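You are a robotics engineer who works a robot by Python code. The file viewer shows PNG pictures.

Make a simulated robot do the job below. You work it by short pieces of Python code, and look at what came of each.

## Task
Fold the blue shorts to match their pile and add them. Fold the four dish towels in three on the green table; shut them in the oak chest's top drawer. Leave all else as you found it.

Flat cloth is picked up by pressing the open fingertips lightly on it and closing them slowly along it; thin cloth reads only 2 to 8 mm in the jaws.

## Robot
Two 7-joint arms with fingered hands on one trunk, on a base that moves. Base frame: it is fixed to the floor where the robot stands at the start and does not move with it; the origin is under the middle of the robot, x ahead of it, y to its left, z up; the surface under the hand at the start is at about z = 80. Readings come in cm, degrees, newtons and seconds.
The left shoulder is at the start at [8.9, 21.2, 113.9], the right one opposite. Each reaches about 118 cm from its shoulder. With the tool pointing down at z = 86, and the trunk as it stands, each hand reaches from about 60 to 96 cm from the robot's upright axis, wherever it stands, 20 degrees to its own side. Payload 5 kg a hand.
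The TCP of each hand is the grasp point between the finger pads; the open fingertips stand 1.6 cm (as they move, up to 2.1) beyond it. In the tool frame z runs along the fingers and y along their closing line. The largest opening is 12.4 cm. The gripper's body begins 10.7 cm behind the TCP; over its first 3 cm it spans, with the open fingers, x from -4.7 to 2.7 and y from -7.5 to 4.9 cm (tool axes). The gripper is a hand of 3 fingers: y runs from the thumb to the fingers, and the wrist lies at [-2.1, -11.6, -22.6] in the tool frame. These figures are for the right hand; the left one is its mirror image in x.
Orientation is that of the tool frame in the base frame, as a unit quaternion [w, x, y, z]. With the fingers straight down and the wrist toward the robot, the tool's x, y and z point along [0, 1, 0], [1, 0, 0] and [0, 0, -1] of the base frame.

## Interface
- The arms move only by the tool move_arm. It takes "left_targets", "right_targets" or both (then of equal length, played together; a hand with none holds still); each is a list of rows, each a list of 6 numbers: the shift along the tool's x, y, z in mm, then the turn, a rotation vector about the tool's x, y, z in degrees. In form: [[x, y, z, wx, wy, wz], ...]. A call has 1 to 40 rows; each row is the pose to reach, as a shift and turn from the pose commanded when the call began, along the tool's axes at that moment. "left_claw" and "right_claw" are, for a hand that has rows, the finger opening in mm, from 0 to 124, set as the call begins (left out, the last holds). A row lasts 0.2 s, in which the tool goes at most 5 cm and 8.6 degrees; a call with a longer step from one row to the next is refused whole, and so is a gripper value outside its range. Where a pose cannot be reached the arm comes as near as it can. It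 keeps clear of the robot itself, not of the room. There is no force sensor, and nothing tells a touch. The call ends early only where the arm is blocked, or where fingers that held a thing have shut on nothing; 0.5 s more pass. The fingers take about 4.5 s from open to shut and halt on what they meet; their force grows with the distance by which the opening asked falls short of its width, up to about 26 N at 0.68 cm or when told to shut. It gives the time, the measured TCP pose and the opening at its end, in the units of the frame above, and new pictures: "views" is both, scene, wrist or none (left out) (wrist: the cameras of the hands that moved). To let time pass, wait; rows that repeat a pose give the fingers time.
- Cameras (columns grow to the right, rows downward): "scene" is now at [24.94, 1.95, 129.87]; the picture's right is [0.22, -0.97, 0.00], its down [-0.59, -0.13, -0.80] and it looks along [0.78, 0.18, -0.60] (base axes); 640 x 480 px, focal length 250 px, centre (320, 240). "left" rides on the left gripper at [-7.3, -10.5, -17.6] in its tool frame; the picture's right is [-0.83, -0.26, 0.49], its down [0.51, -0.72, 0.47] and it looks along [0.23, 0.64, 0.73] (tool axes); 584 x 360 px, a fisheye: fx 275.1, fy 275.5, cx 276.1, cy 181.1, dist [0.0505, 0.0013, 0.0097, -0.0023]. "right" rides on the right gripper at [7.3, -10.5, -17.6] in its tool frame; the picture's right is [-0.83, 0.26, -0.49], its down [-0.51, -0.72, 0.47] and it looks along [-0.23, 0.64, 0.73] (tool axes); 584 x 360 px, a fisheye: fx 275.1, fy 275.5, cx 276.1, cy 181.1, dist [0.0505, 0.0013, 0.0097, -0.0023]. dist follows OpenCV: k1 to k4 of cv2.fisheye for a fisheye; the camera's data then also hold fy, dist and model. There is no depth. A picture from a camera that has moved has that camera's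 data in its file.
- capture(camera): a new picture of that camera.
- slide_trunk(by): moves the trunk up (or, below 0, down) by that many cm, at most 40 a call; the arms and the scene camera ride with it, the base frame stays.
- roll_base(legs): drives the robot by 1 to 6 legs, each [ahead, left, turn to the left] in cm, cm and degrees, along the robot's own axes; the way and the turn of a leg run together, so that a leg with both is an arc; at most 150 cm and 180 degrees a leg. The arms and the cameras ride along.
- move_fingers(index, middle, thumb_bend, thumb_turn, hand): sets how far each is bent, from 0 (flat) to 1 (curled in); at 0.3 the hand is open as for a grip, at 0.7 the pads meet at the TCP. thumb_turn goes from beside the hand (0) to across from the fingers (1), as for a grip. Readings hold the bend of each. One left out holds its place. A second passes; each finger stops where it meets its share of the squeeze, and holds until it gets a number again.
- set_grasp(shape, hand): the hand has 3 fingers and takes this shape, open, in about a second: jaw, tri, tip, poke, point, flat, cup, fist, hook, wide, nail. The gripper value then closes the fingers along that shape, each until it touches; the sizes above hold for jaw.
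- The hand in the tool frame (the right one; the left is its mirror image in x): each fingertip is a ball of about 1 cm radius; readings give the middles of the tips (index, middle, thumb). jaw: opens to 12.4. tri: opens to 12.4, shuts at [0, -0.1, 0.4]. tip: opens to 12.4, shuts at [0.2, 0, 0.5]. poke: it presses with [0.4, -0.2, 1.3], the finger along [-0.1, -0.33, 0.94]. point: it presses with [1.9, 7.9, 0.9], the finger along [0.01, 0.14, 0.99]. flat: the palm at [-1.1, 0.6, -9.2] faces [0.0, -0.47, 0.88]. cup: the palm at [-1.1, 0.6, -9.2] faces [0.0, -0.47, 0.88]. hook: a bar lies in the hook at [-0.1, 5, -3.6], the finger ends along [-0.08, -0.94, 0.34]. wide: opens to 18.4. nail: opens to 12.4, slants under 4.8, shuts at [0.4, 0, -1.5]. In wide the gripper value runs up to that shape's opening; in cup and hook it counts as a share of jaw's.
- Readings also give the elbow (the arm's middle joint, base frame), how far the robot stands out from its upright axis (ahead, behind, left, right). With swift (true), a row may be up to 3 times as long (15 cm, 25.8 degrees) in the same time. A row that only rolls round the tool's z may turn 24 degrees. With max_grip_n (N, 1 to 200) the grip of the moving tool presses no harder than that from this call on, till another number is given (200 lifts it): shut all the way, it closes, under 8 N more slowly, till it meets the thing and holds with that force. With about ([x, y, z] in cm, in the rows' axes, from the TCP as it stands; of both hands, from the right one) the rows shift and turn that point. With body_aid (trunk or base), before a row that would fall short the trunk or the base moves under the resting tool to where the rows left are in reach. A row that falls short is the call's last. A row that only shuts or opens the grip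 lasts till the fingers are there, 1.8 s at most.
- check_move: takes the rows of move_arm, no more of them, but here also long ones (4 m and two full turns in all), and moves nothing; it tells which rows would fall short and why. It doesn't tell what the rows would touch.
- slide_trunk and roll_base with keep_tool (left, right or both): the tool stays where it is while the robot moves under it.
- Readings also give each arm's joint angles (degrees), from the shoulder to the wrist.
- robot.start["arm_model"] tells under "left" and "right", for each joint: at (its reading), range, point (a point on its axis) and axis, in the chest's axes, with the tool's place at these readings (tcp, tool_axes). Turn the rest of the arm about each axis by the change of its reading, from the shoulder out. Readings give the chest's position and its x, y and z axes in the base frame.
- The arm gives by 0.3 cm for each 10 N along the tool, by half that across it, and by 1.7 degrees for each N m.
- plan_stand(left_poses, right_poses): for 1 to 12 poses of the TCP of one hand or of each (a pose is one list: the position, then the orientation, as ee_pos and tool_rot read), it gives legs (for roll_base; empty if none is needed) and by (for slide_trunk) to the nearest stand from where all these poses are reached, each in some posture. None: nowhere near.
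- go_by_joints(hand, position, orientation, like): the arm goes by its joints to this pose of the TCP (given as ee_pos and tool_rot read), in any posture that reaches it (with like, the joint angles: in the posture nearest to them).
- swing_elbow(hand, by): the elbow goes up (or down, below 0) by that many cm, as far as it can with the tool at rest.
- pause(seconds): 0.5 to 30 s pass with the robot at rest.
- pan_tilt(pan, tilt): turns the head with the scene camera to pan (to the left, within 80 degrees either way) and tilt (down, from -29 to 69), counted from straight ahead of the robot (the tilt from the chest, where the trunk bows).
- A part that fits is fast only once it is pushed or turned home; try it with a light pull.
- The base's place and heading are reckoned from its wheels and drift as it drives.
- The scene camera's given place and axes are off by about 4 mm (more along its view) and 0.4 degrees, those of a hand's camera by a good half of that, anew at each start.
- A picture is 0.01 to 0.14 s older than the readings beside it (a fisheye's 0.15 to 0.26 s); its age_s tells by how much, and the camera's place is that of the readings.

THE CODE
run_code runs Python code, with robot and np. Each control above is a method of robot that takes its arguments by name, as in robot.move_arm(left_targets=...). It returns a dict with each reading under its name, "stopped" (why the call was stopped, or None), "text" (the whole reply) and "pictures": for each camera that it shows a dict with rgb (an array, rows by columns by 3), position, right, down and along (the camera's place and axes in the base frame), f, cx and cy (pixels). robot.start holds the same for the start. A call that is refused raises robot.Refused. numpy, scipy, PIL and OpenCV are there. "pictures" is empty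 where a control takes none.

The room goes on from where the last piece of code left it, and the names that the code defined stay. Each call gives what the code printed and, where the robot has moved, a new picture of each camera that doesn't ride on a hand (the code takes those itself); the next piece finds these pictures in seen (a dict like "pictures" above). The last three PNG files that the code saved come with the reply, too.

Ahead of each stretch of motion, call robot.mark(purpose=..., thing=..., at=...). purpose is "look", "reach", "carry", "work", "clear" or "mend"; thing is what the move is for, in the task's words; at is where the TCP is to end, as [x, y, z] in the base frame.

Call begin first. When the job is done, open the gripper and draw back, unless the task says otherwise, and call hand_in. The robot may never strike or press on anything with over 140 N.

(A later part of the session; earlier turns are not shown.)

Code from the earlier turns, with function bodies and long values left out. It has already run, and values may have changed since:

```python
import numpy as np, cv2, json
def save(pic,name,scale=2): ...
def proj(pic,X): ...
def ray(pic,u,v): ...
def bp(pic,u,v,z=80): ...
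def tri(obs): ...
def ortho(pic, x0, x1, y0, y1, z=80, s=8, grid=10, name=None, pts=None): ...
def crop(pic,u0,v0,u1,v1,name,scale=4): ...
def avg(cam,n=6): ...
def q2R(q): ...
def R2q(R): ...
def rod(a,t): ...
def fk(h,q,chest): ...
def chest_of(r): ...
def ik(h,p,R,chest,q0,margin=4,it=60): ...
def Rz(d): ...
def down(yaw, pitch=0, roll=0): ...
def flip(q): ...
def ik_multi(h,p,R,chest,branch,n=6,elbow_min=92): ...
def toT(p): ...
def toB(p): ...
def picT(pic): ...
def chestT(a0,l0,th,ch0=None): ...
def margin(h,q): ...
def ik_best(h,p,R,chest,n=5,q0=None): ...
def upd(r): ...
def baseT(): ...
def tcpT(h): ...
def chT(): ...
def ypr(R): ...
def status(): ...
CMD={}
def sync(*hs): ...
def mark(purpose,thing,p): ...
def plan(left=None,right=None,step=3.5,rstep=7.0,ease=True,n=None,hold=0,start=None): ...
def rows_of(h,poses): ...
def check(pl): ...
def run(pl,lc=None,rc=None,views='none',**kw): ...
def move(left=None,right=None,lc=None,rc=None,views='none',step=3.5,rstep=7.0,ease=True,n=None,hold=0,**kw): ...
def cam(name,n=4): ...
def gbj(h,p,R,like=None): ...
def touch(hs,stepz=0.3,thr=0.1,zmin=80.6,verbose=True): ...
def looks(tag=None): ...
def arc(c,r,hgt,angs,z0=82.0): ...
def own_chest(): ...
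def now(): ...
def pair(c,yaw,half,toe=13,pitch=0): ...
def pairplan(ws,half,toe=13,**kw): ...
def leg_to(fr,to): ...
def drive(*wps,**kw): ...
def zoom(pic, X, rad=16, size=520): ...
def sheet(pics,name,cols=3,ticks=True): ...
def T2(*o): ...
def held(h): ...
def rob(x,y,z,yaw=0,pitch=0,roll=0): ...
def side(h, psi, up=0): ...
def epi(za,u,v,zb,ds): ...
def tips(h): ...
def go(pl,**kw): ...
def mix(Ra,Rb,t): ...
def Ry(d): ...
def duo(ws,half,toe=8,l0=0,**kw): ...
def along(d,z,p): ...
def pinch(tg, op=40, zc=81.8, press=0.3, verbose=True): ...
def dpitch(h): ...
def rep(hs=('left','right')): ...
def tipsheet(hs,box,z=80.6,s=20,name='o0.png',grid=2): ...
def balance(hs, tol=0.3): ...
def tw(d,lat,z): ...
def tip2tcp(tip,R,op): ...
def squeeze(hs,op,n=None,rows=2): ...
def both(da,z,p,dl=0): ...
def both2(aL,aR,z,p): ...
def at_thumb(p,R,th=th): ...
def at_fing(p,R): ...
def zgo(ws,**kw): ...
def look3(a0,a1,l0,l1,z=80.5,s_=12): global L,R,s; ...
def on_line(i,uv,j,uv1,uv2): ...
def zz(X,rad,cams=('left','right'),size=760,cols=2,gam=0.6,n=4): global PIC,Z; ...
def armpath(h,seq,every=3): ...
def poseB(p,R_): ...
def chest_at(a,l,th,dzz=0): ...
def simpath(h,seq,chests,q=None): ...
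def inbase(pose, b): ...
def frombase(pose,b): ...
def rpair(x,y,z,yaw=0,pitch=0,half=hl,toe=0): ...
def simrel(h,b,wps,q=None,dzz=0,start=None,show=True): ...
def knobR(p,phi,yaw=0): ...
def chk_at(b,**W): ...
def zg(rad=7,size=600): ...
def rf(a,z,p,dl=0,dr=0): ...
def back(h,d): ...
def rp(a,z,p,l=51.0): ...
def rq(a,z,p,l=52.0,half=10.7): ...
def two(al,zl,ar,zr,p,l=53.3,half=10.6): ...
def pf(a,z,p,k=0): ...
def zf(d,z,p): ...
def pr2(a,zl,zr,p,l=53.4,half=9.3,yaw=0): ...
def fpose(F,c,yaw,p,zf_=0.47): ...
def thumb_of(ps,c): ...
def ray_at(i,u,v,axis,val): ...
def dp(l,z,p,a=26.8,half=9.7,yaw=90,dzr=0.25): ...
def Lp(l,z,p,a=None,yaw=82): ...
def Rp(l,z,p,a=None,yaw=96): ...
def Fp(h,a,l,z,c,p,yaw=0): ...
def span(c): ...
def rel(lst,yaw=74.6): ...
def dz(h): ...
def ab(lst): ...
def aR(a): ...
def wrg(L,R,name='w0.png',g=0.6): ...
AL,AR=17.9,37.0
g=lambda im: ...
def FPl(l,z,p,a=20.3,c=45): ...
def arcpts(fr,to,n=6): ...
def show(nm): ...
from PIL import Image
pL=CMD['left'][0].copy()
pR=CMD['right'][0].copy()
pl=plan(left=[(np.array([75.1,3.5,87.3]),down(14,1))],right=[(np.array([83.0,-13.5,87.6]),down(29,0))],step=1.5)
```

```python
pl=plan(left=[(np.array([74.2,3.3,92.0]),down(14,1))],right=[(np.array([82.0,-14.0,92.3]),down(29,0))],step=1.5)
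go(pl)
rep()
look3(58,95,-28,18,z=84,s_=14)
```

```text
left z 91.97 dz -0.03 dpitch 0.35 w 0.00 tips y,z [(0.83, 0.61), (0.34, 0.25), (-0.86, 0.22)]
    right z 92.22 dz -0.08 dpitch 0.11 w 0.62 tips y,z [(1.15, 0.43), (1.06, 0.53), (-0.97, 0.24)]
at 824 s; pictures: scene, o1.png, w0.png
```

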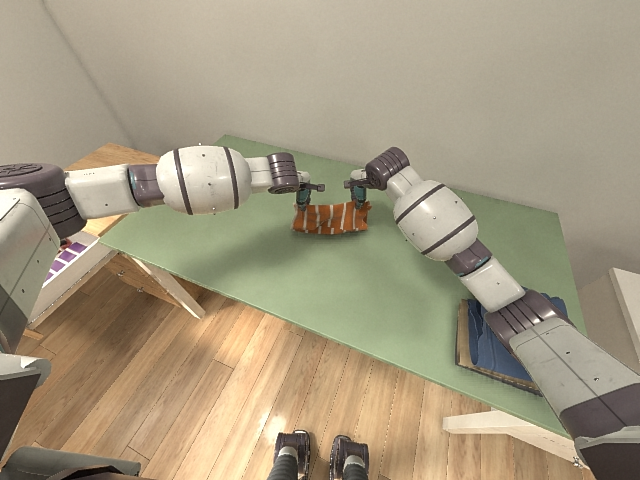

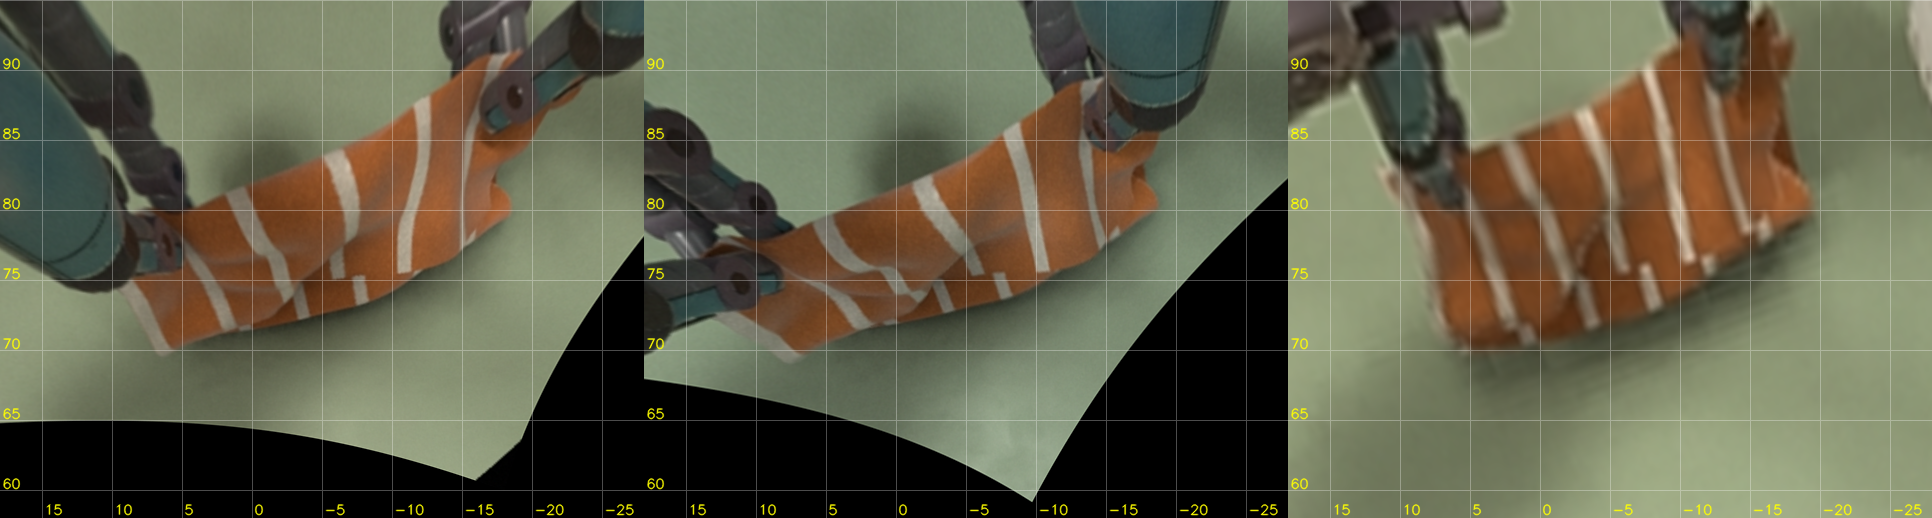

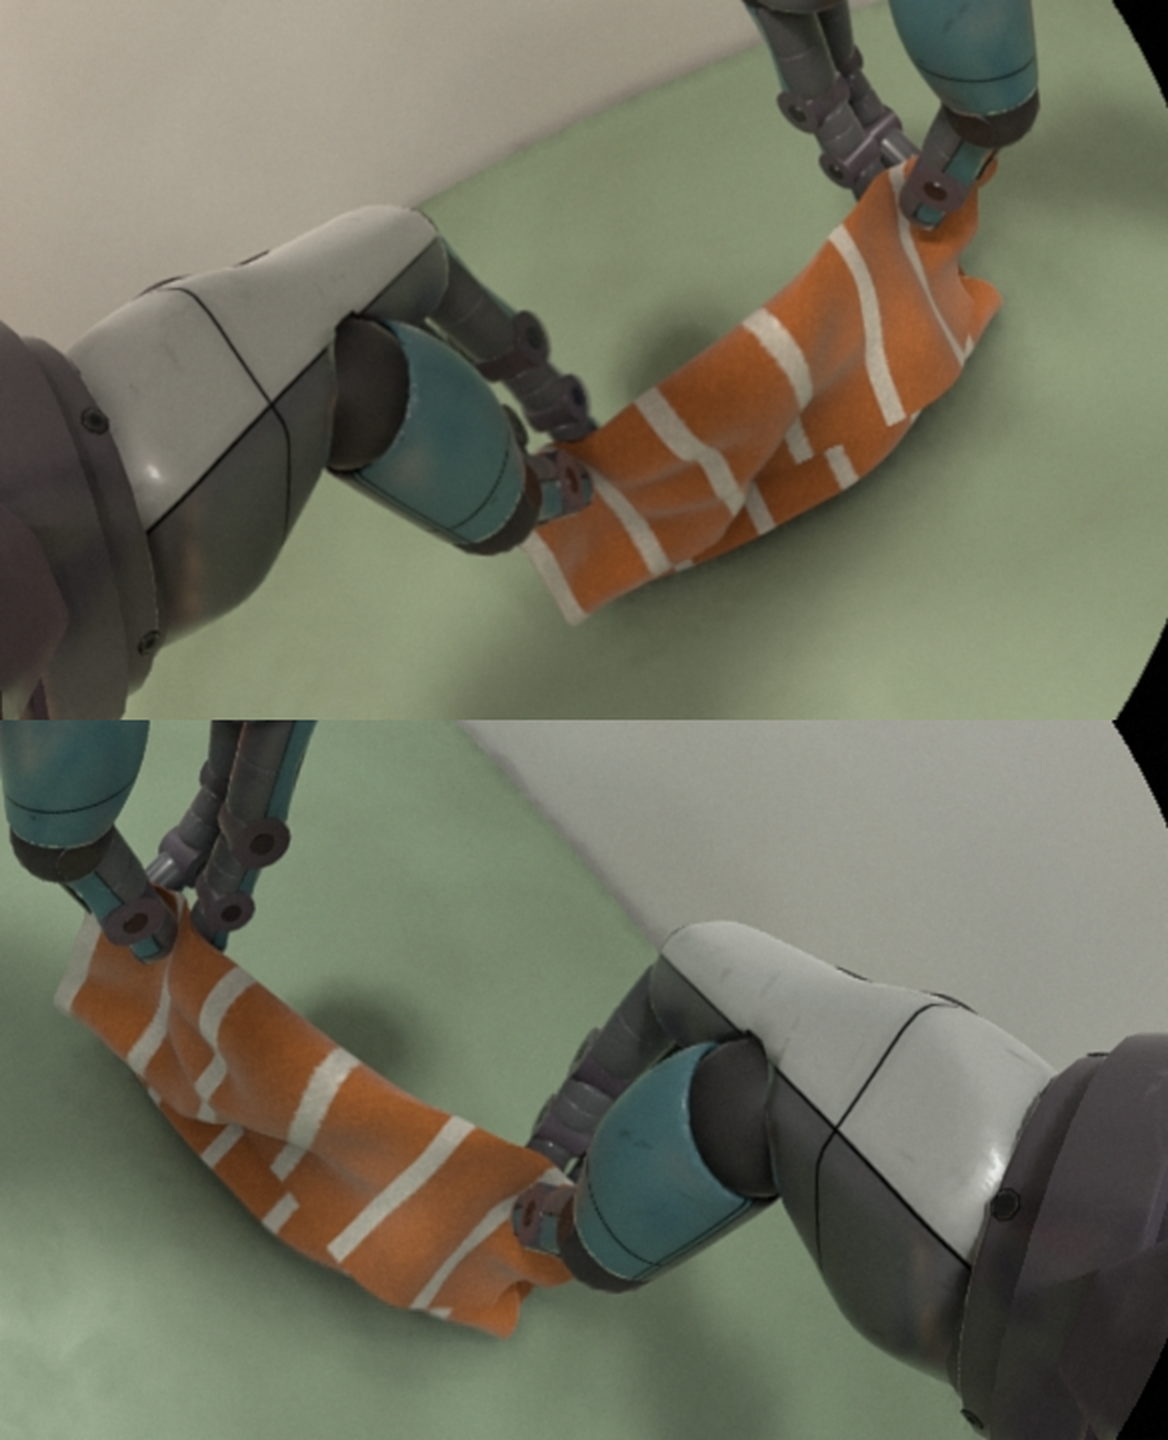

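```python
zz([np.array([76,-5,86.]),np.array([74,3.3,89.]),np.array([74,3.3,89.]),np.array([72,3,85.])],[20,8,8,9][0],cams=('scene','left','right','scene'),size=760)
Image.open('z.png').save('z0.png')
zz([np.array([74,3.3,90.]),np.array([74,3.3,90.]),np.array([73,3.3,87.])],8,cams=('left','right','scene'),size=640,cols=3)
```

```text
at 826 s; pictures: z0.png, z.png
```

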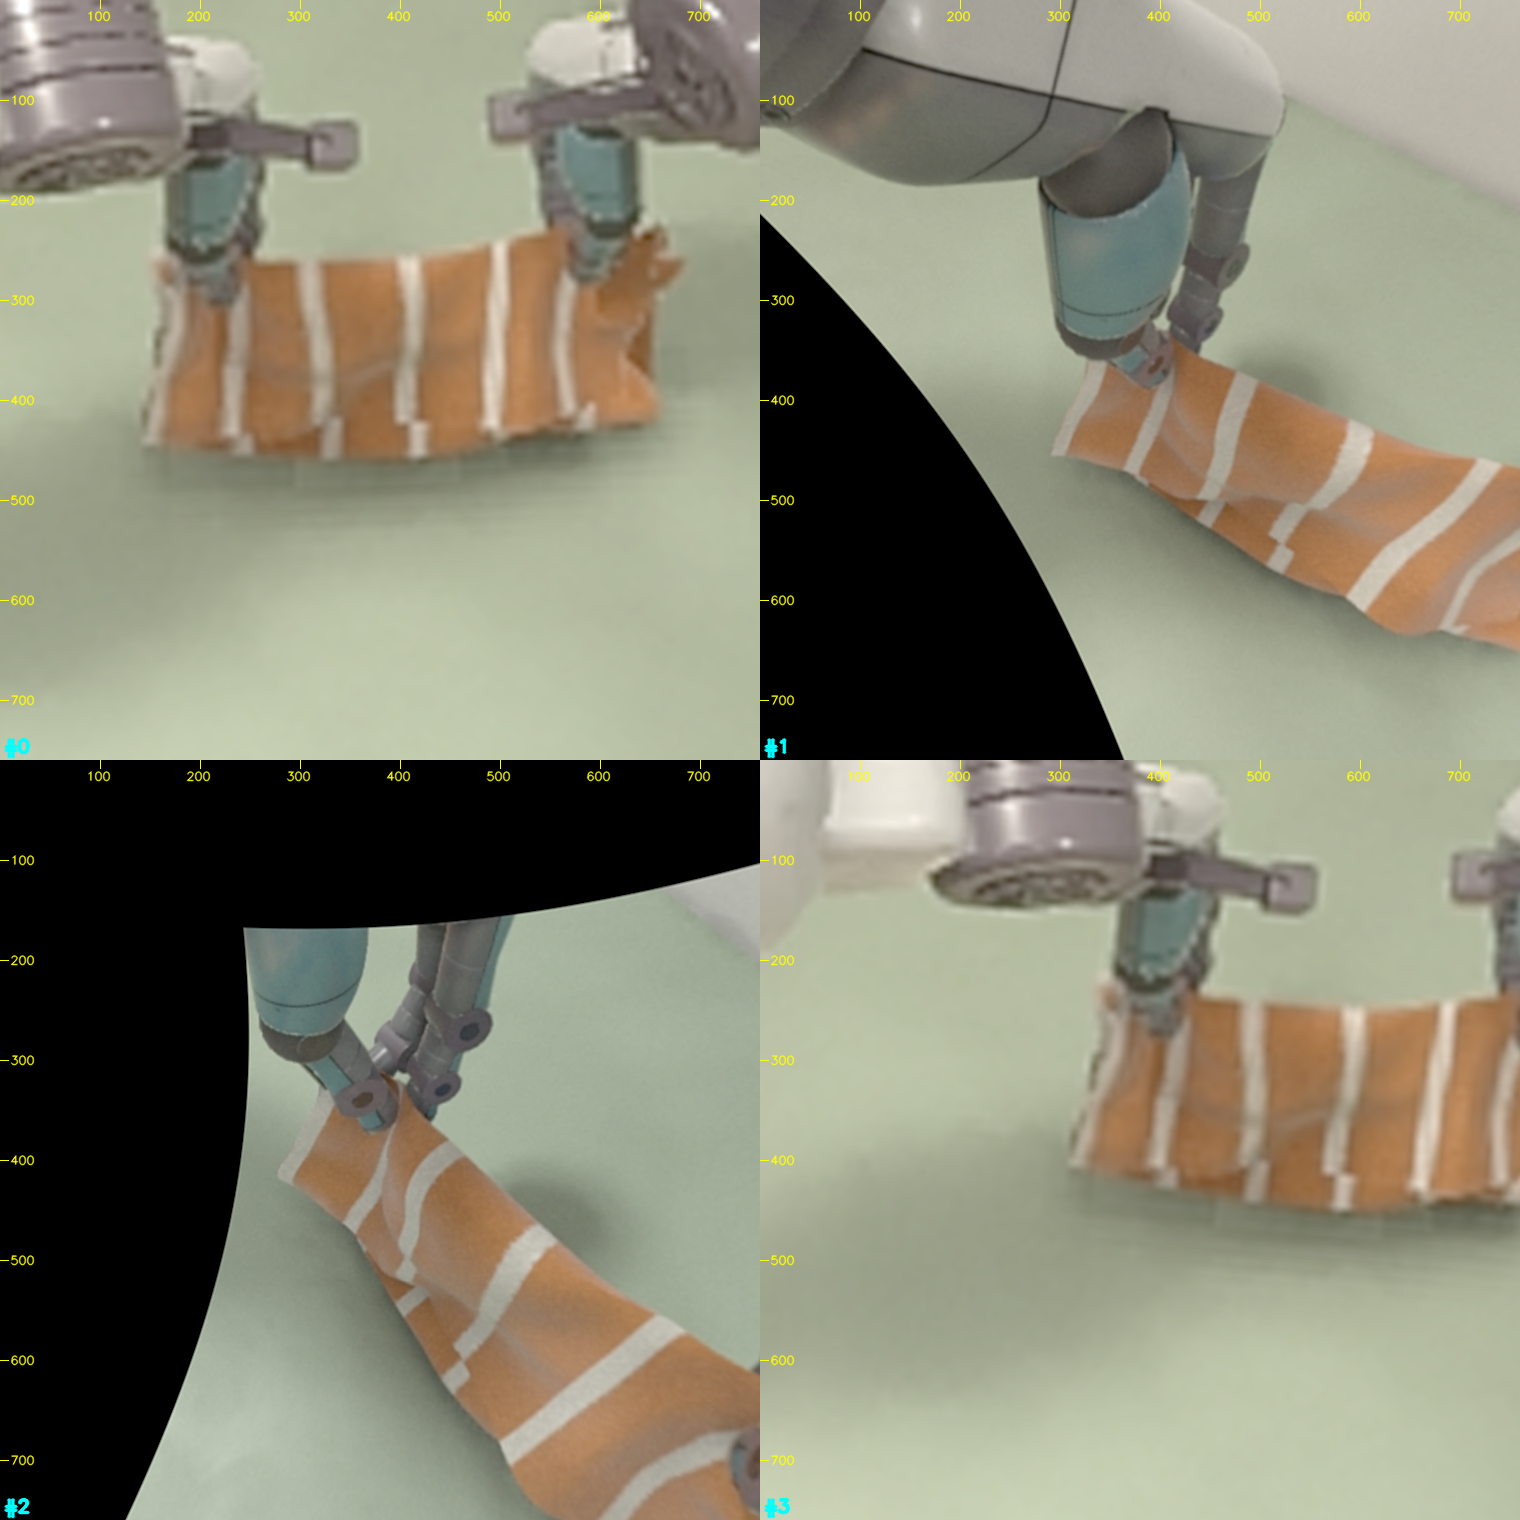

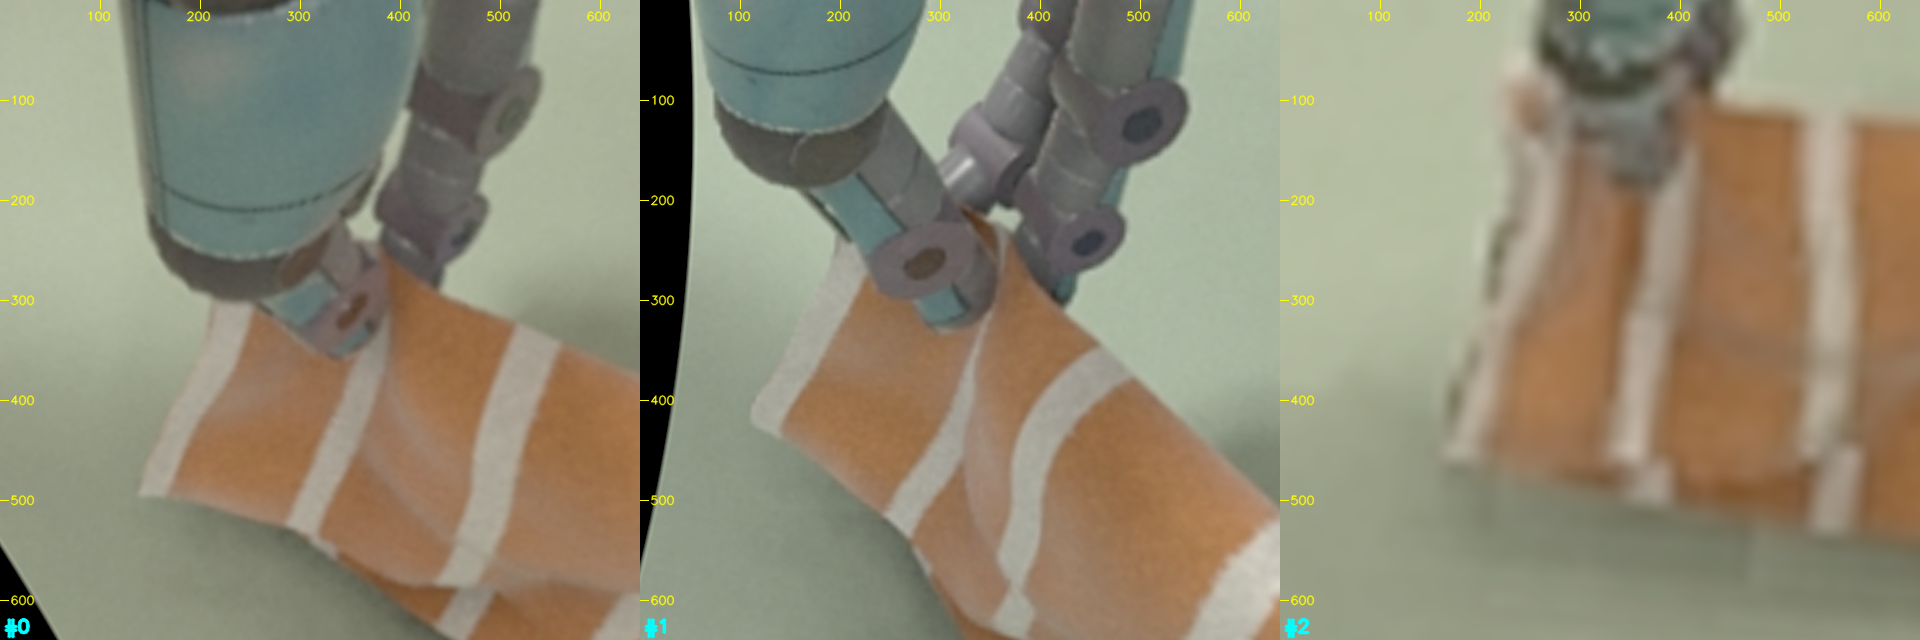

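```python
print(AL,AR)
def relp(b,p):
    th=np.radians(b[2]); d=np.array(p[:2])-np.array(b[:2])
    return np.array([d@[np.cos(th),np.sin(th)], d@[-np.sin(th),np.cos(th)]])
BS=(9,28,75)
xl=relp(BS,(17.8,91)); xr=relp(BS,(36.7,91)); print(xl,xr)
mark('carry','orange dish towel',(17.8,99,67.7))
pl=plan(left=[(np.array([74.0,3.2,94.5]),down(14,1)),rob(xl[0]+1,xl[1],98,82-75,0)],right=[(np.array([81.8,-14.0,94.8]),down(29,0)),rob(xr[0]+1,xr[1],98.3,98-75,0)],step=2.2)
go(pl)
rep()
b=baseT(); print(b)
print(np.round(arcpts(b,(5,2,44)),1)); print(np.round(arcpts((5,2,44),BS),1))
cL=tcpT('left')[0]; cR=tcpT('right')[0]; m_=(cL+cR)/2-np.array([0,0,5])
zz([m_,m_,m_],18,cams=('scene','left','right'),size=640,cols=3)
```

```text
17.9 37.0
[63.13093465  7.80545257] [ 68.02261461 -10.45054555]
    left z 97.94 dz -0.06 dpitch -0.00 w 0.00 tips y,z [(0.94, 0.63), (0.0, 0.19), (-0.78, 0.25)]
    right z 98.35 dz 0.05 dpitch -0.18 w 0.62 tips y,z [(1.15, 0.43), (1.09, 0.52), (-0.97, 0.24)]
(np.float64(7.916572072111676), np.float64(-27.680021434729085), 14.7)
[[  7.9 -27.7  15. ]
 [  8.6 -21.7  21. ]
 [  8.6 -15.7  26. ]
 [  8.   -9.7  32. ]
 [  6.8  -3.8  38. ]
 [  5.    2.   44. ]]
[[ 5.   2.  44. ]
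 [ 6.9  7.  50. ]
 [ 8.3 12.1 56. ]
 [ 9.1 17.4 63. ]
 [ 9.3 22.7 69. ]
 [ 9.  28.  75. ]]
at 829 s; pictures: scene, z.png
```

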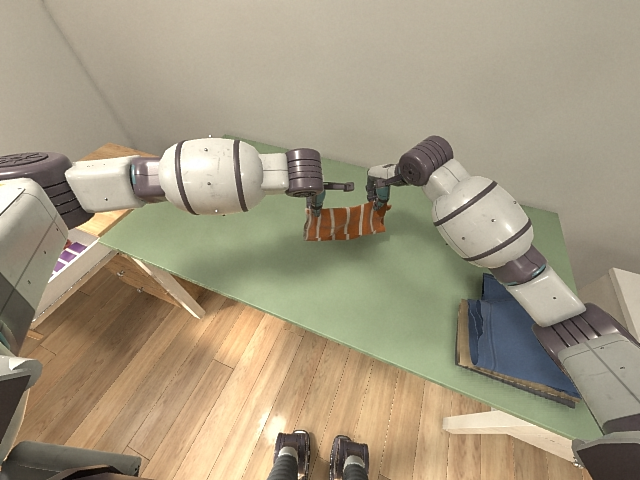

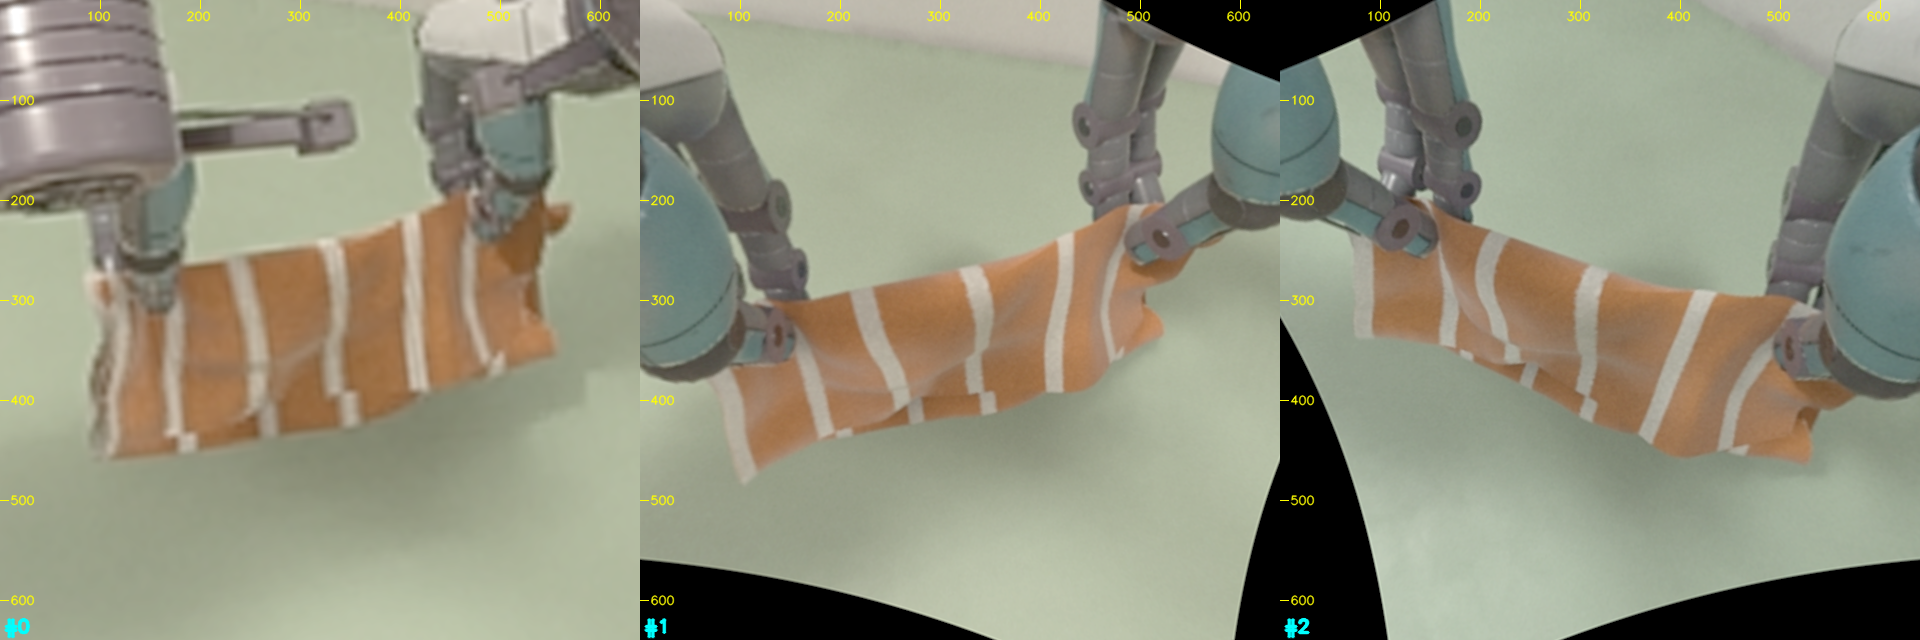

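```python
r=drive((7,1,45),BS)
status(); rep()
look3(0,52,72,128,z=66.5,s_=11)
```

```text
t 833.9 base [9.1, 27.8, 73.6] chest [9.0, 27.1, 137.4] bow 9.2 travel [-55.4, 1.0] stopped None
   left [19.87, 91.77, 97.96] [80.5, -0.0, -0.1] w 0.0 q [81, 41, -89, 115, 36, -81, 86] elbow [-28, 78, 125]
  right [38.78, 91.31, 98.31] [96.5, -0.2, 0.2] w 0.6 q [47, 33, -39, 107, 37, -78, 22] elbow [61, 43, 106]
    left z 97.96 dz 0.00 dpitch -0.00 w 0.00 tips y,z [(0.94, 0.63), (0.0, 0.19), (-0.78, 0.25)]
    right z 98.31 dz 0.00 dpitch -0.00 w 0.60 tips y,z [(1.15, 0.43), (1.01, 0.37), (-0.97, 0.24)]
at 834 s; pictures: scene, o1.png, w0.png
```

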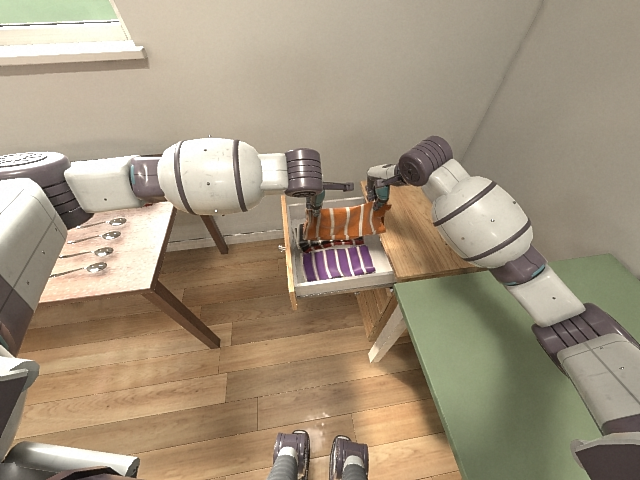

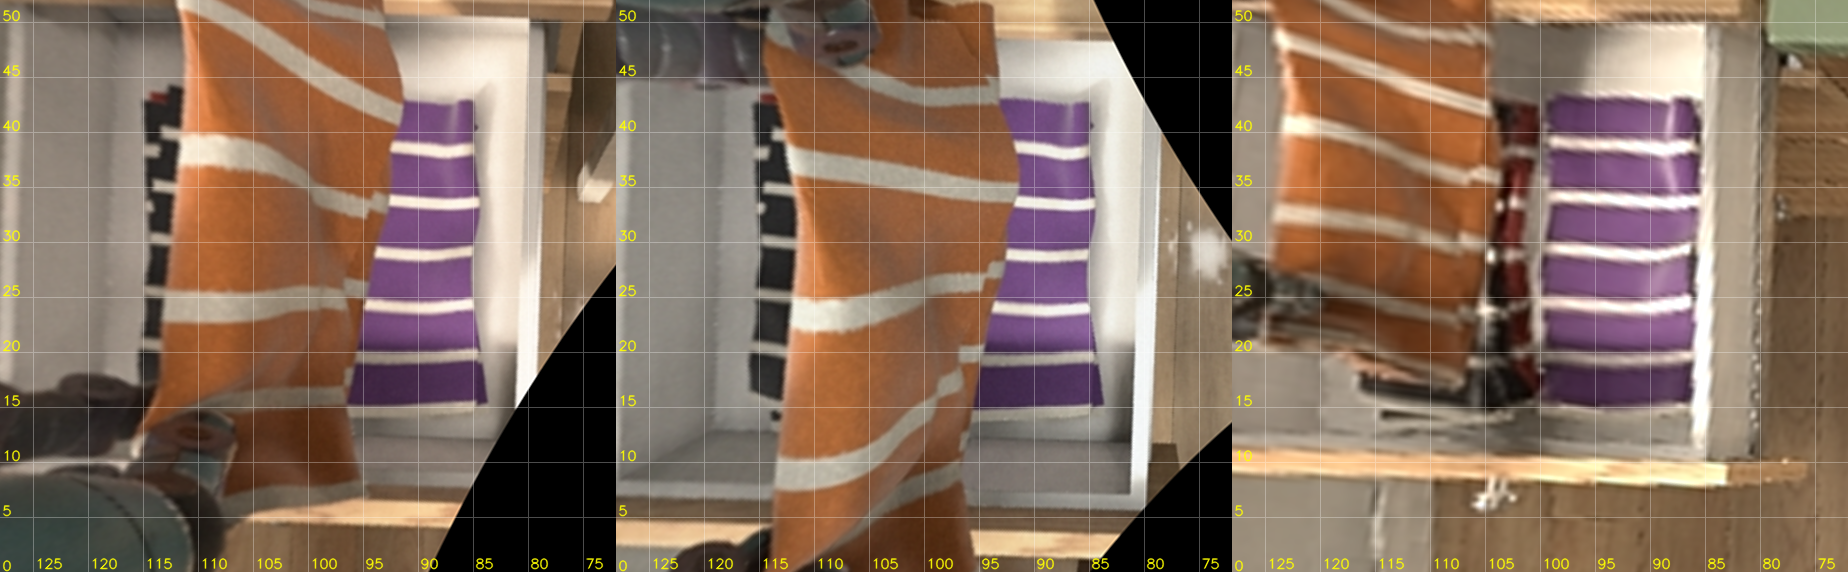

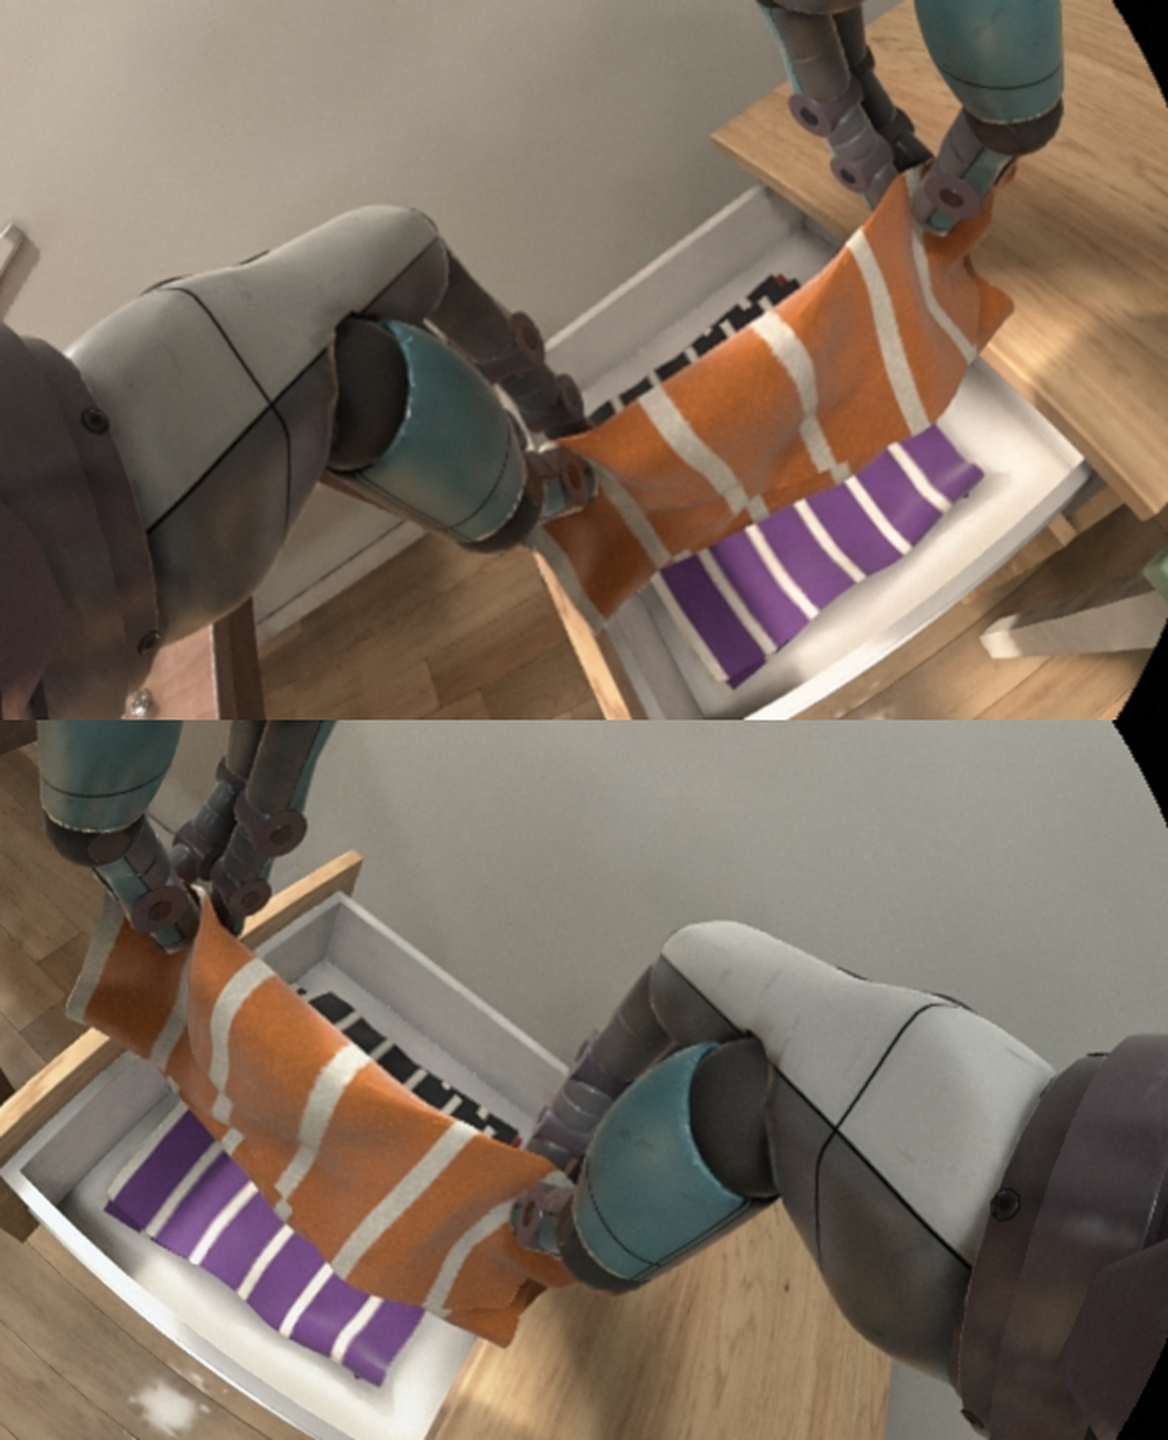

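```python
print('purple corners'); ab([((735,688),(106,1209)),((984,470),(381,1385))])
print('hanging: s2,s3 bottom, left corner, right corner, s4 flap'); ab([((763,517),(227,1149)),((845,477),(283,1216)),((600,628),(73,1015)),((1012,305),(512,1345)),((921,429),(338,1272))])
print('chest top edge');
for (i,u,v) in [(0,712,136),(0,1165,519),(0,985,365),(1,475,1345),(1,428,1438)]:
    try: print(ray_at(i,u,v,2,80.3))
    except Exception as e: print('err',e)
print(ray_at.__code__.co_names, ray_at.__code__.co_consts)
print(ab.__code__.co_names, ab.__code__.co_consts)
ims=[ortho(cam(c),0,52,72,128,z=zt_,s=11,grid=5) for c,zt_ in (('left',80.3),('right',78.3),('left',74.8))]
Image.fromarray(np.hstack(ims)).save('o2.png')
```

```text
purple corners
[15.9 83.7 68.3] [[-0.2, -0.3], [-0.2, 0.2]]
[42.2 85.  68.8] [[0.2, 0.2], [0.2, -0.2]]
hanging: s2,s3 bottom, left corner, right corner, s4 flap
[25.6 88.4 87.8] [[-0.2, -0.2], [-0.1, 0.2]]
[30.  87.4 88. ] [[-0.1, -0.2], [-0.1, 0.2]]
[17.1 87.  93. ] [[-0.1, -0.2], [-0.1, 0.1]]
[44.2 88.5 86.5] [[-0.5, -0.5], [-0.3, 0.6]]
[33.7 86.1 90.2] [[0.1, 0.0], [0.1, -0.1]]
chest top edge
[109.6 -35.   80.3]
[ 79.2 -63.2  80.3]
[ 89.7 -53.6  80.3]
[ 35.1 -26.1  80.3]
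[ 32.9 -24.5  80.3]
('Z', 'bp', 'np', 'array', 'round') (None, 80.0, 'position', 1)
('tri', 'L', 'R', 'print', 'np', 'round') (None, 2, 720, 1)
at 834 s; pictures: o2.png
```

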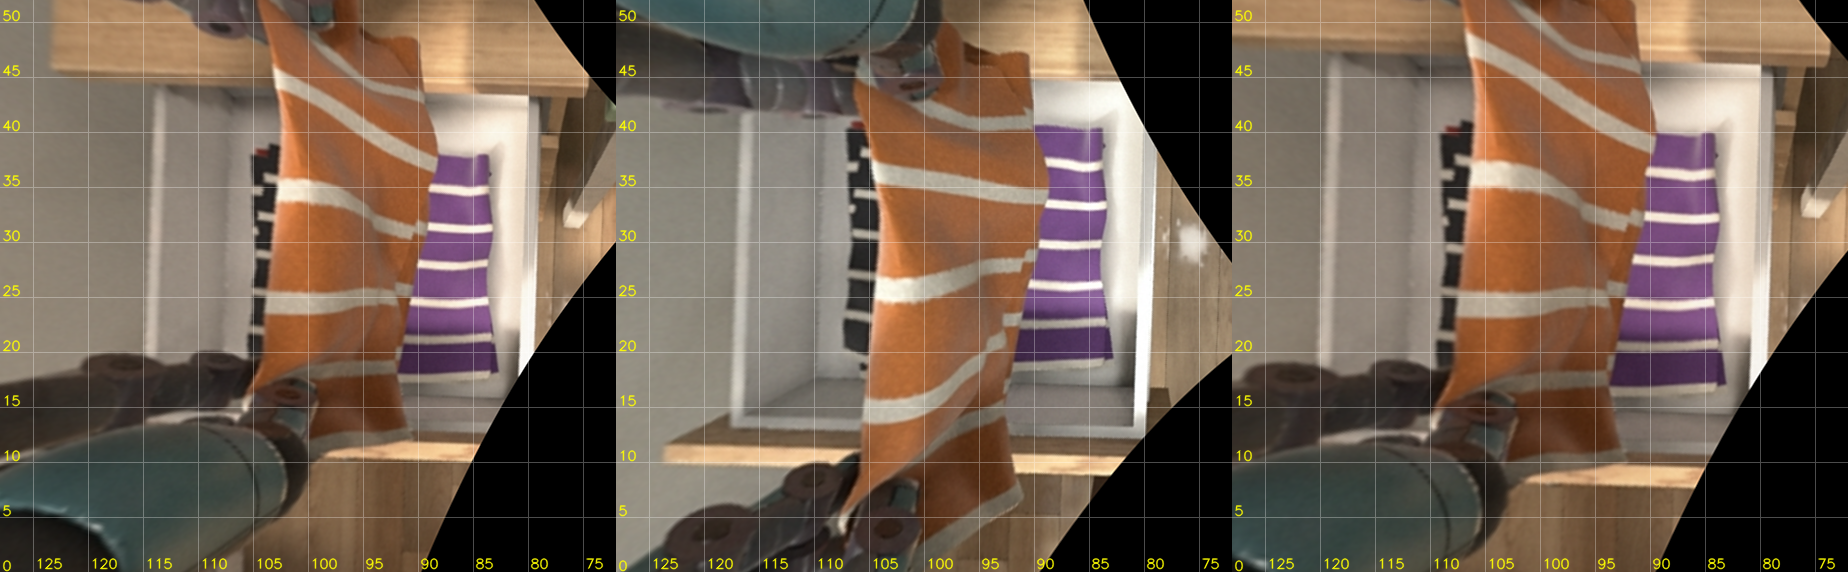

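```python
AL=18.9; AR=37.8
mark('carry','orange dish towel',(18.9,96.5,68.0))
sync()
pl=plan(left=[Lp(90.2,92,0,yaw=81),Lp(89.2,84,0,yaw=81),Lp(89.0,78.3,0,yaw=81)],right=[Rp(90.0,92.3,0,yaw=97),Rp(89.0,84.3,0,yaw=97),Rp(88.8,78.6,0,yaw=97)],step=2.6)
go(pl)
rep(); status()
look3(5,50,76,112,z=66.5,s_=14)
```

```text
left z 78.34 dz 0.04 dpitch 0.03 w 0.00 tips y,z [(0.94, 0.63), (0.0, 0.19), (-0.78, 0.25)]
    right z 78.68 dz 0.08 dpitch -0.32 w 0.60 tips y,z [(1.15, 0.43), (1.01, 0.37), (-0.97, 0.24)]
t 837.0 base [9.1, 27.8, 73.6] chest [9.0, 27.1, 137.4] bow 9.1 travel [-55.4, 1.0] stopped None
   left [18.8, 89.03, 78.34] [81.0, 0.0, 0.5] w 0.0 q [68, 38, -97, 105, 19, -71, 93] elbow [-27, 75, 116]
  right [37.74, 88.84, 78.68] [97.0, -0.3, 0.2] w 0.6 q [35, 31, -44, 97, 28, -60, 20] elbow [57, 36, 100]
at 837 s; pictures: scene, o1.png, w0.png
```

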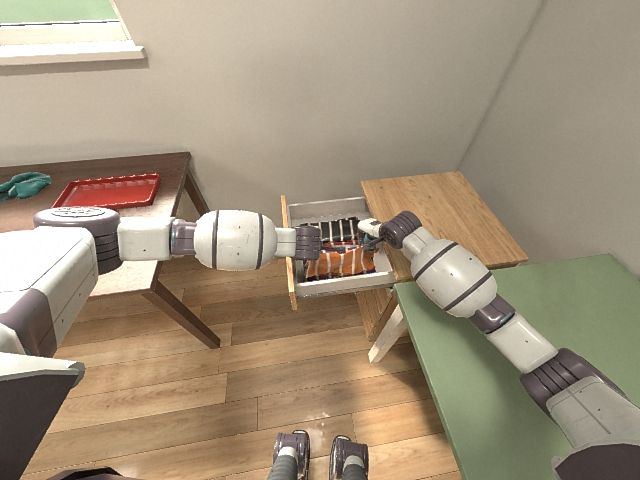

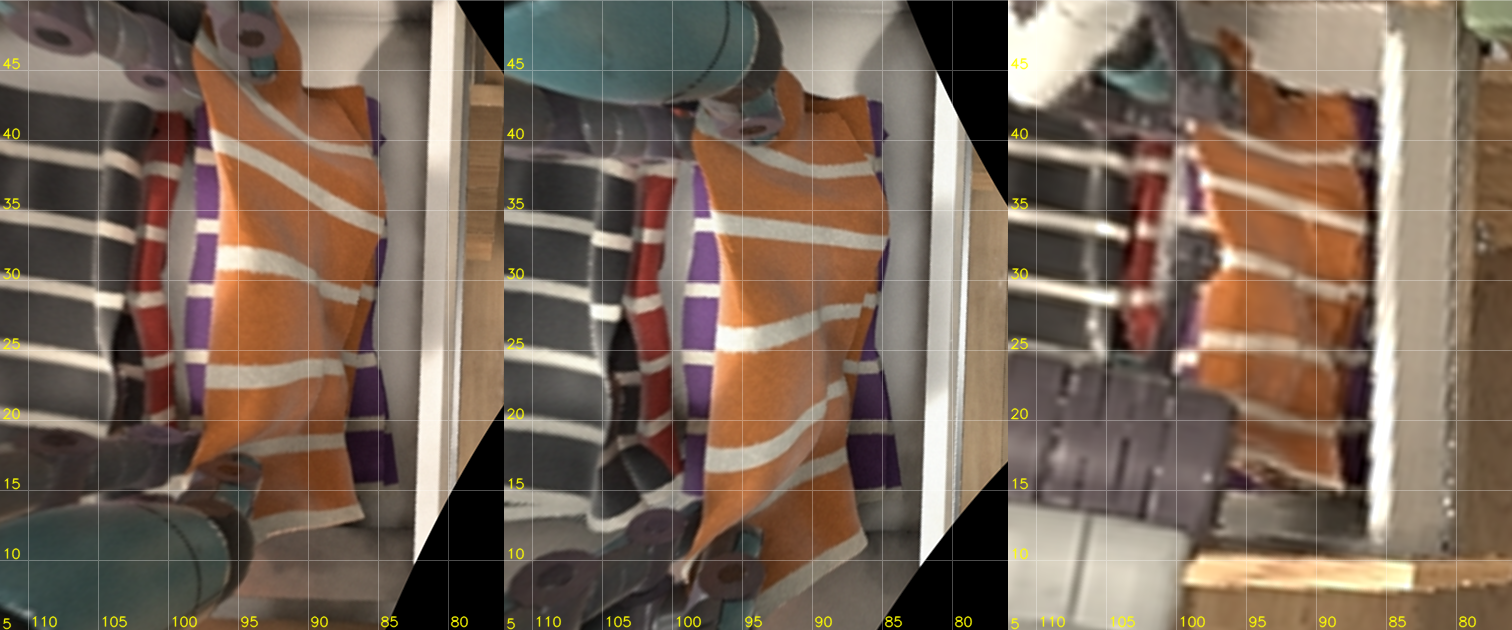

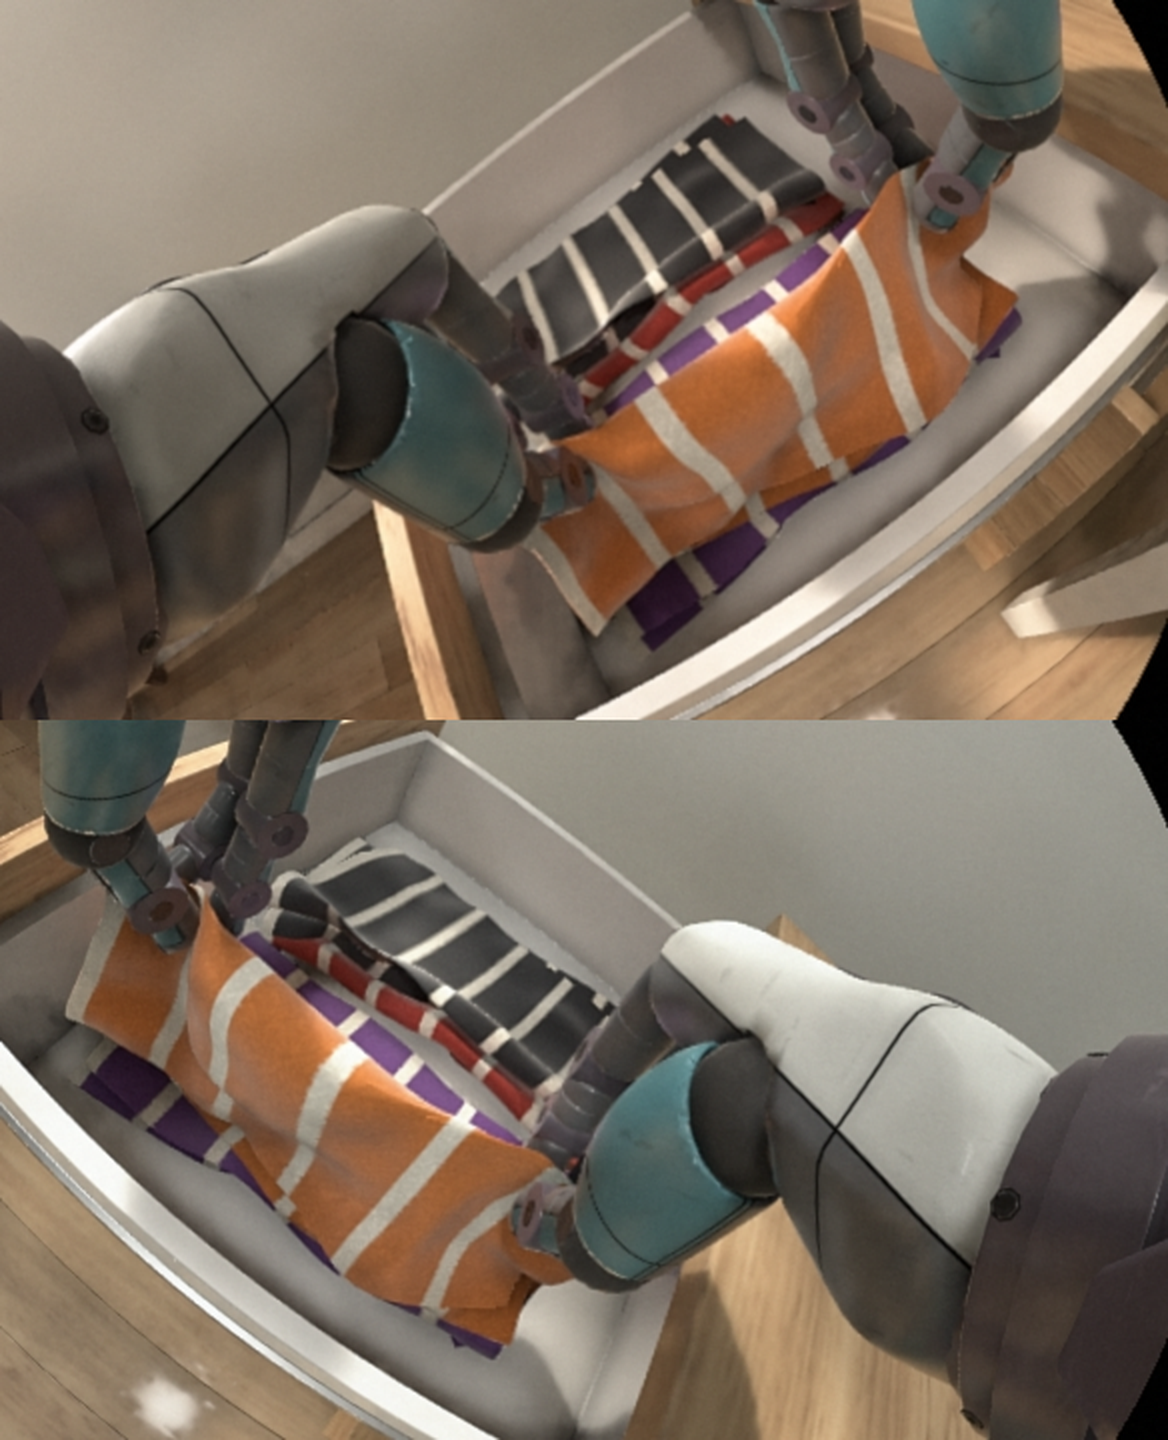

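```python
pl=plan(left=[Lp(88.3,76.4,0,yaw=81),Lp(90.0,74.2,0,yaw=81),Lp(92.8,71.7,0,yaw=81),Lp(95.0,69.9,0,yaw=81),Lp(96.0,68.9,0,yaw=81)],
        right=[Rp(88.5,76.9,0,yaw=97),Rp(90.3,74.7,0,yaw=97),Rp(93.1,72.1,0,yaw=97),Rp(95.3,70.3,0,yaw=97),Rp(96.3,69.3,0,yaw=97)],step=1.3)
go(pl)
rep()
look3(5,50,76,112,z=66.7,s_=14)
```

```text
left z 68.99 dz 0.09 dpitch 0.02 w 0.00 tips y,z [(0.94, 0.63), (0.0, 0.19), (-0.78, 0.25)]
    right z 69.40 dz 0.10 dpitch 0.04 w 0.60 tips y,z [(1.15, 0.43), (1.01, 0.37), (-0.97, 0.24)]
at 840 s; pictures: scene, o1.png, w0.png
```

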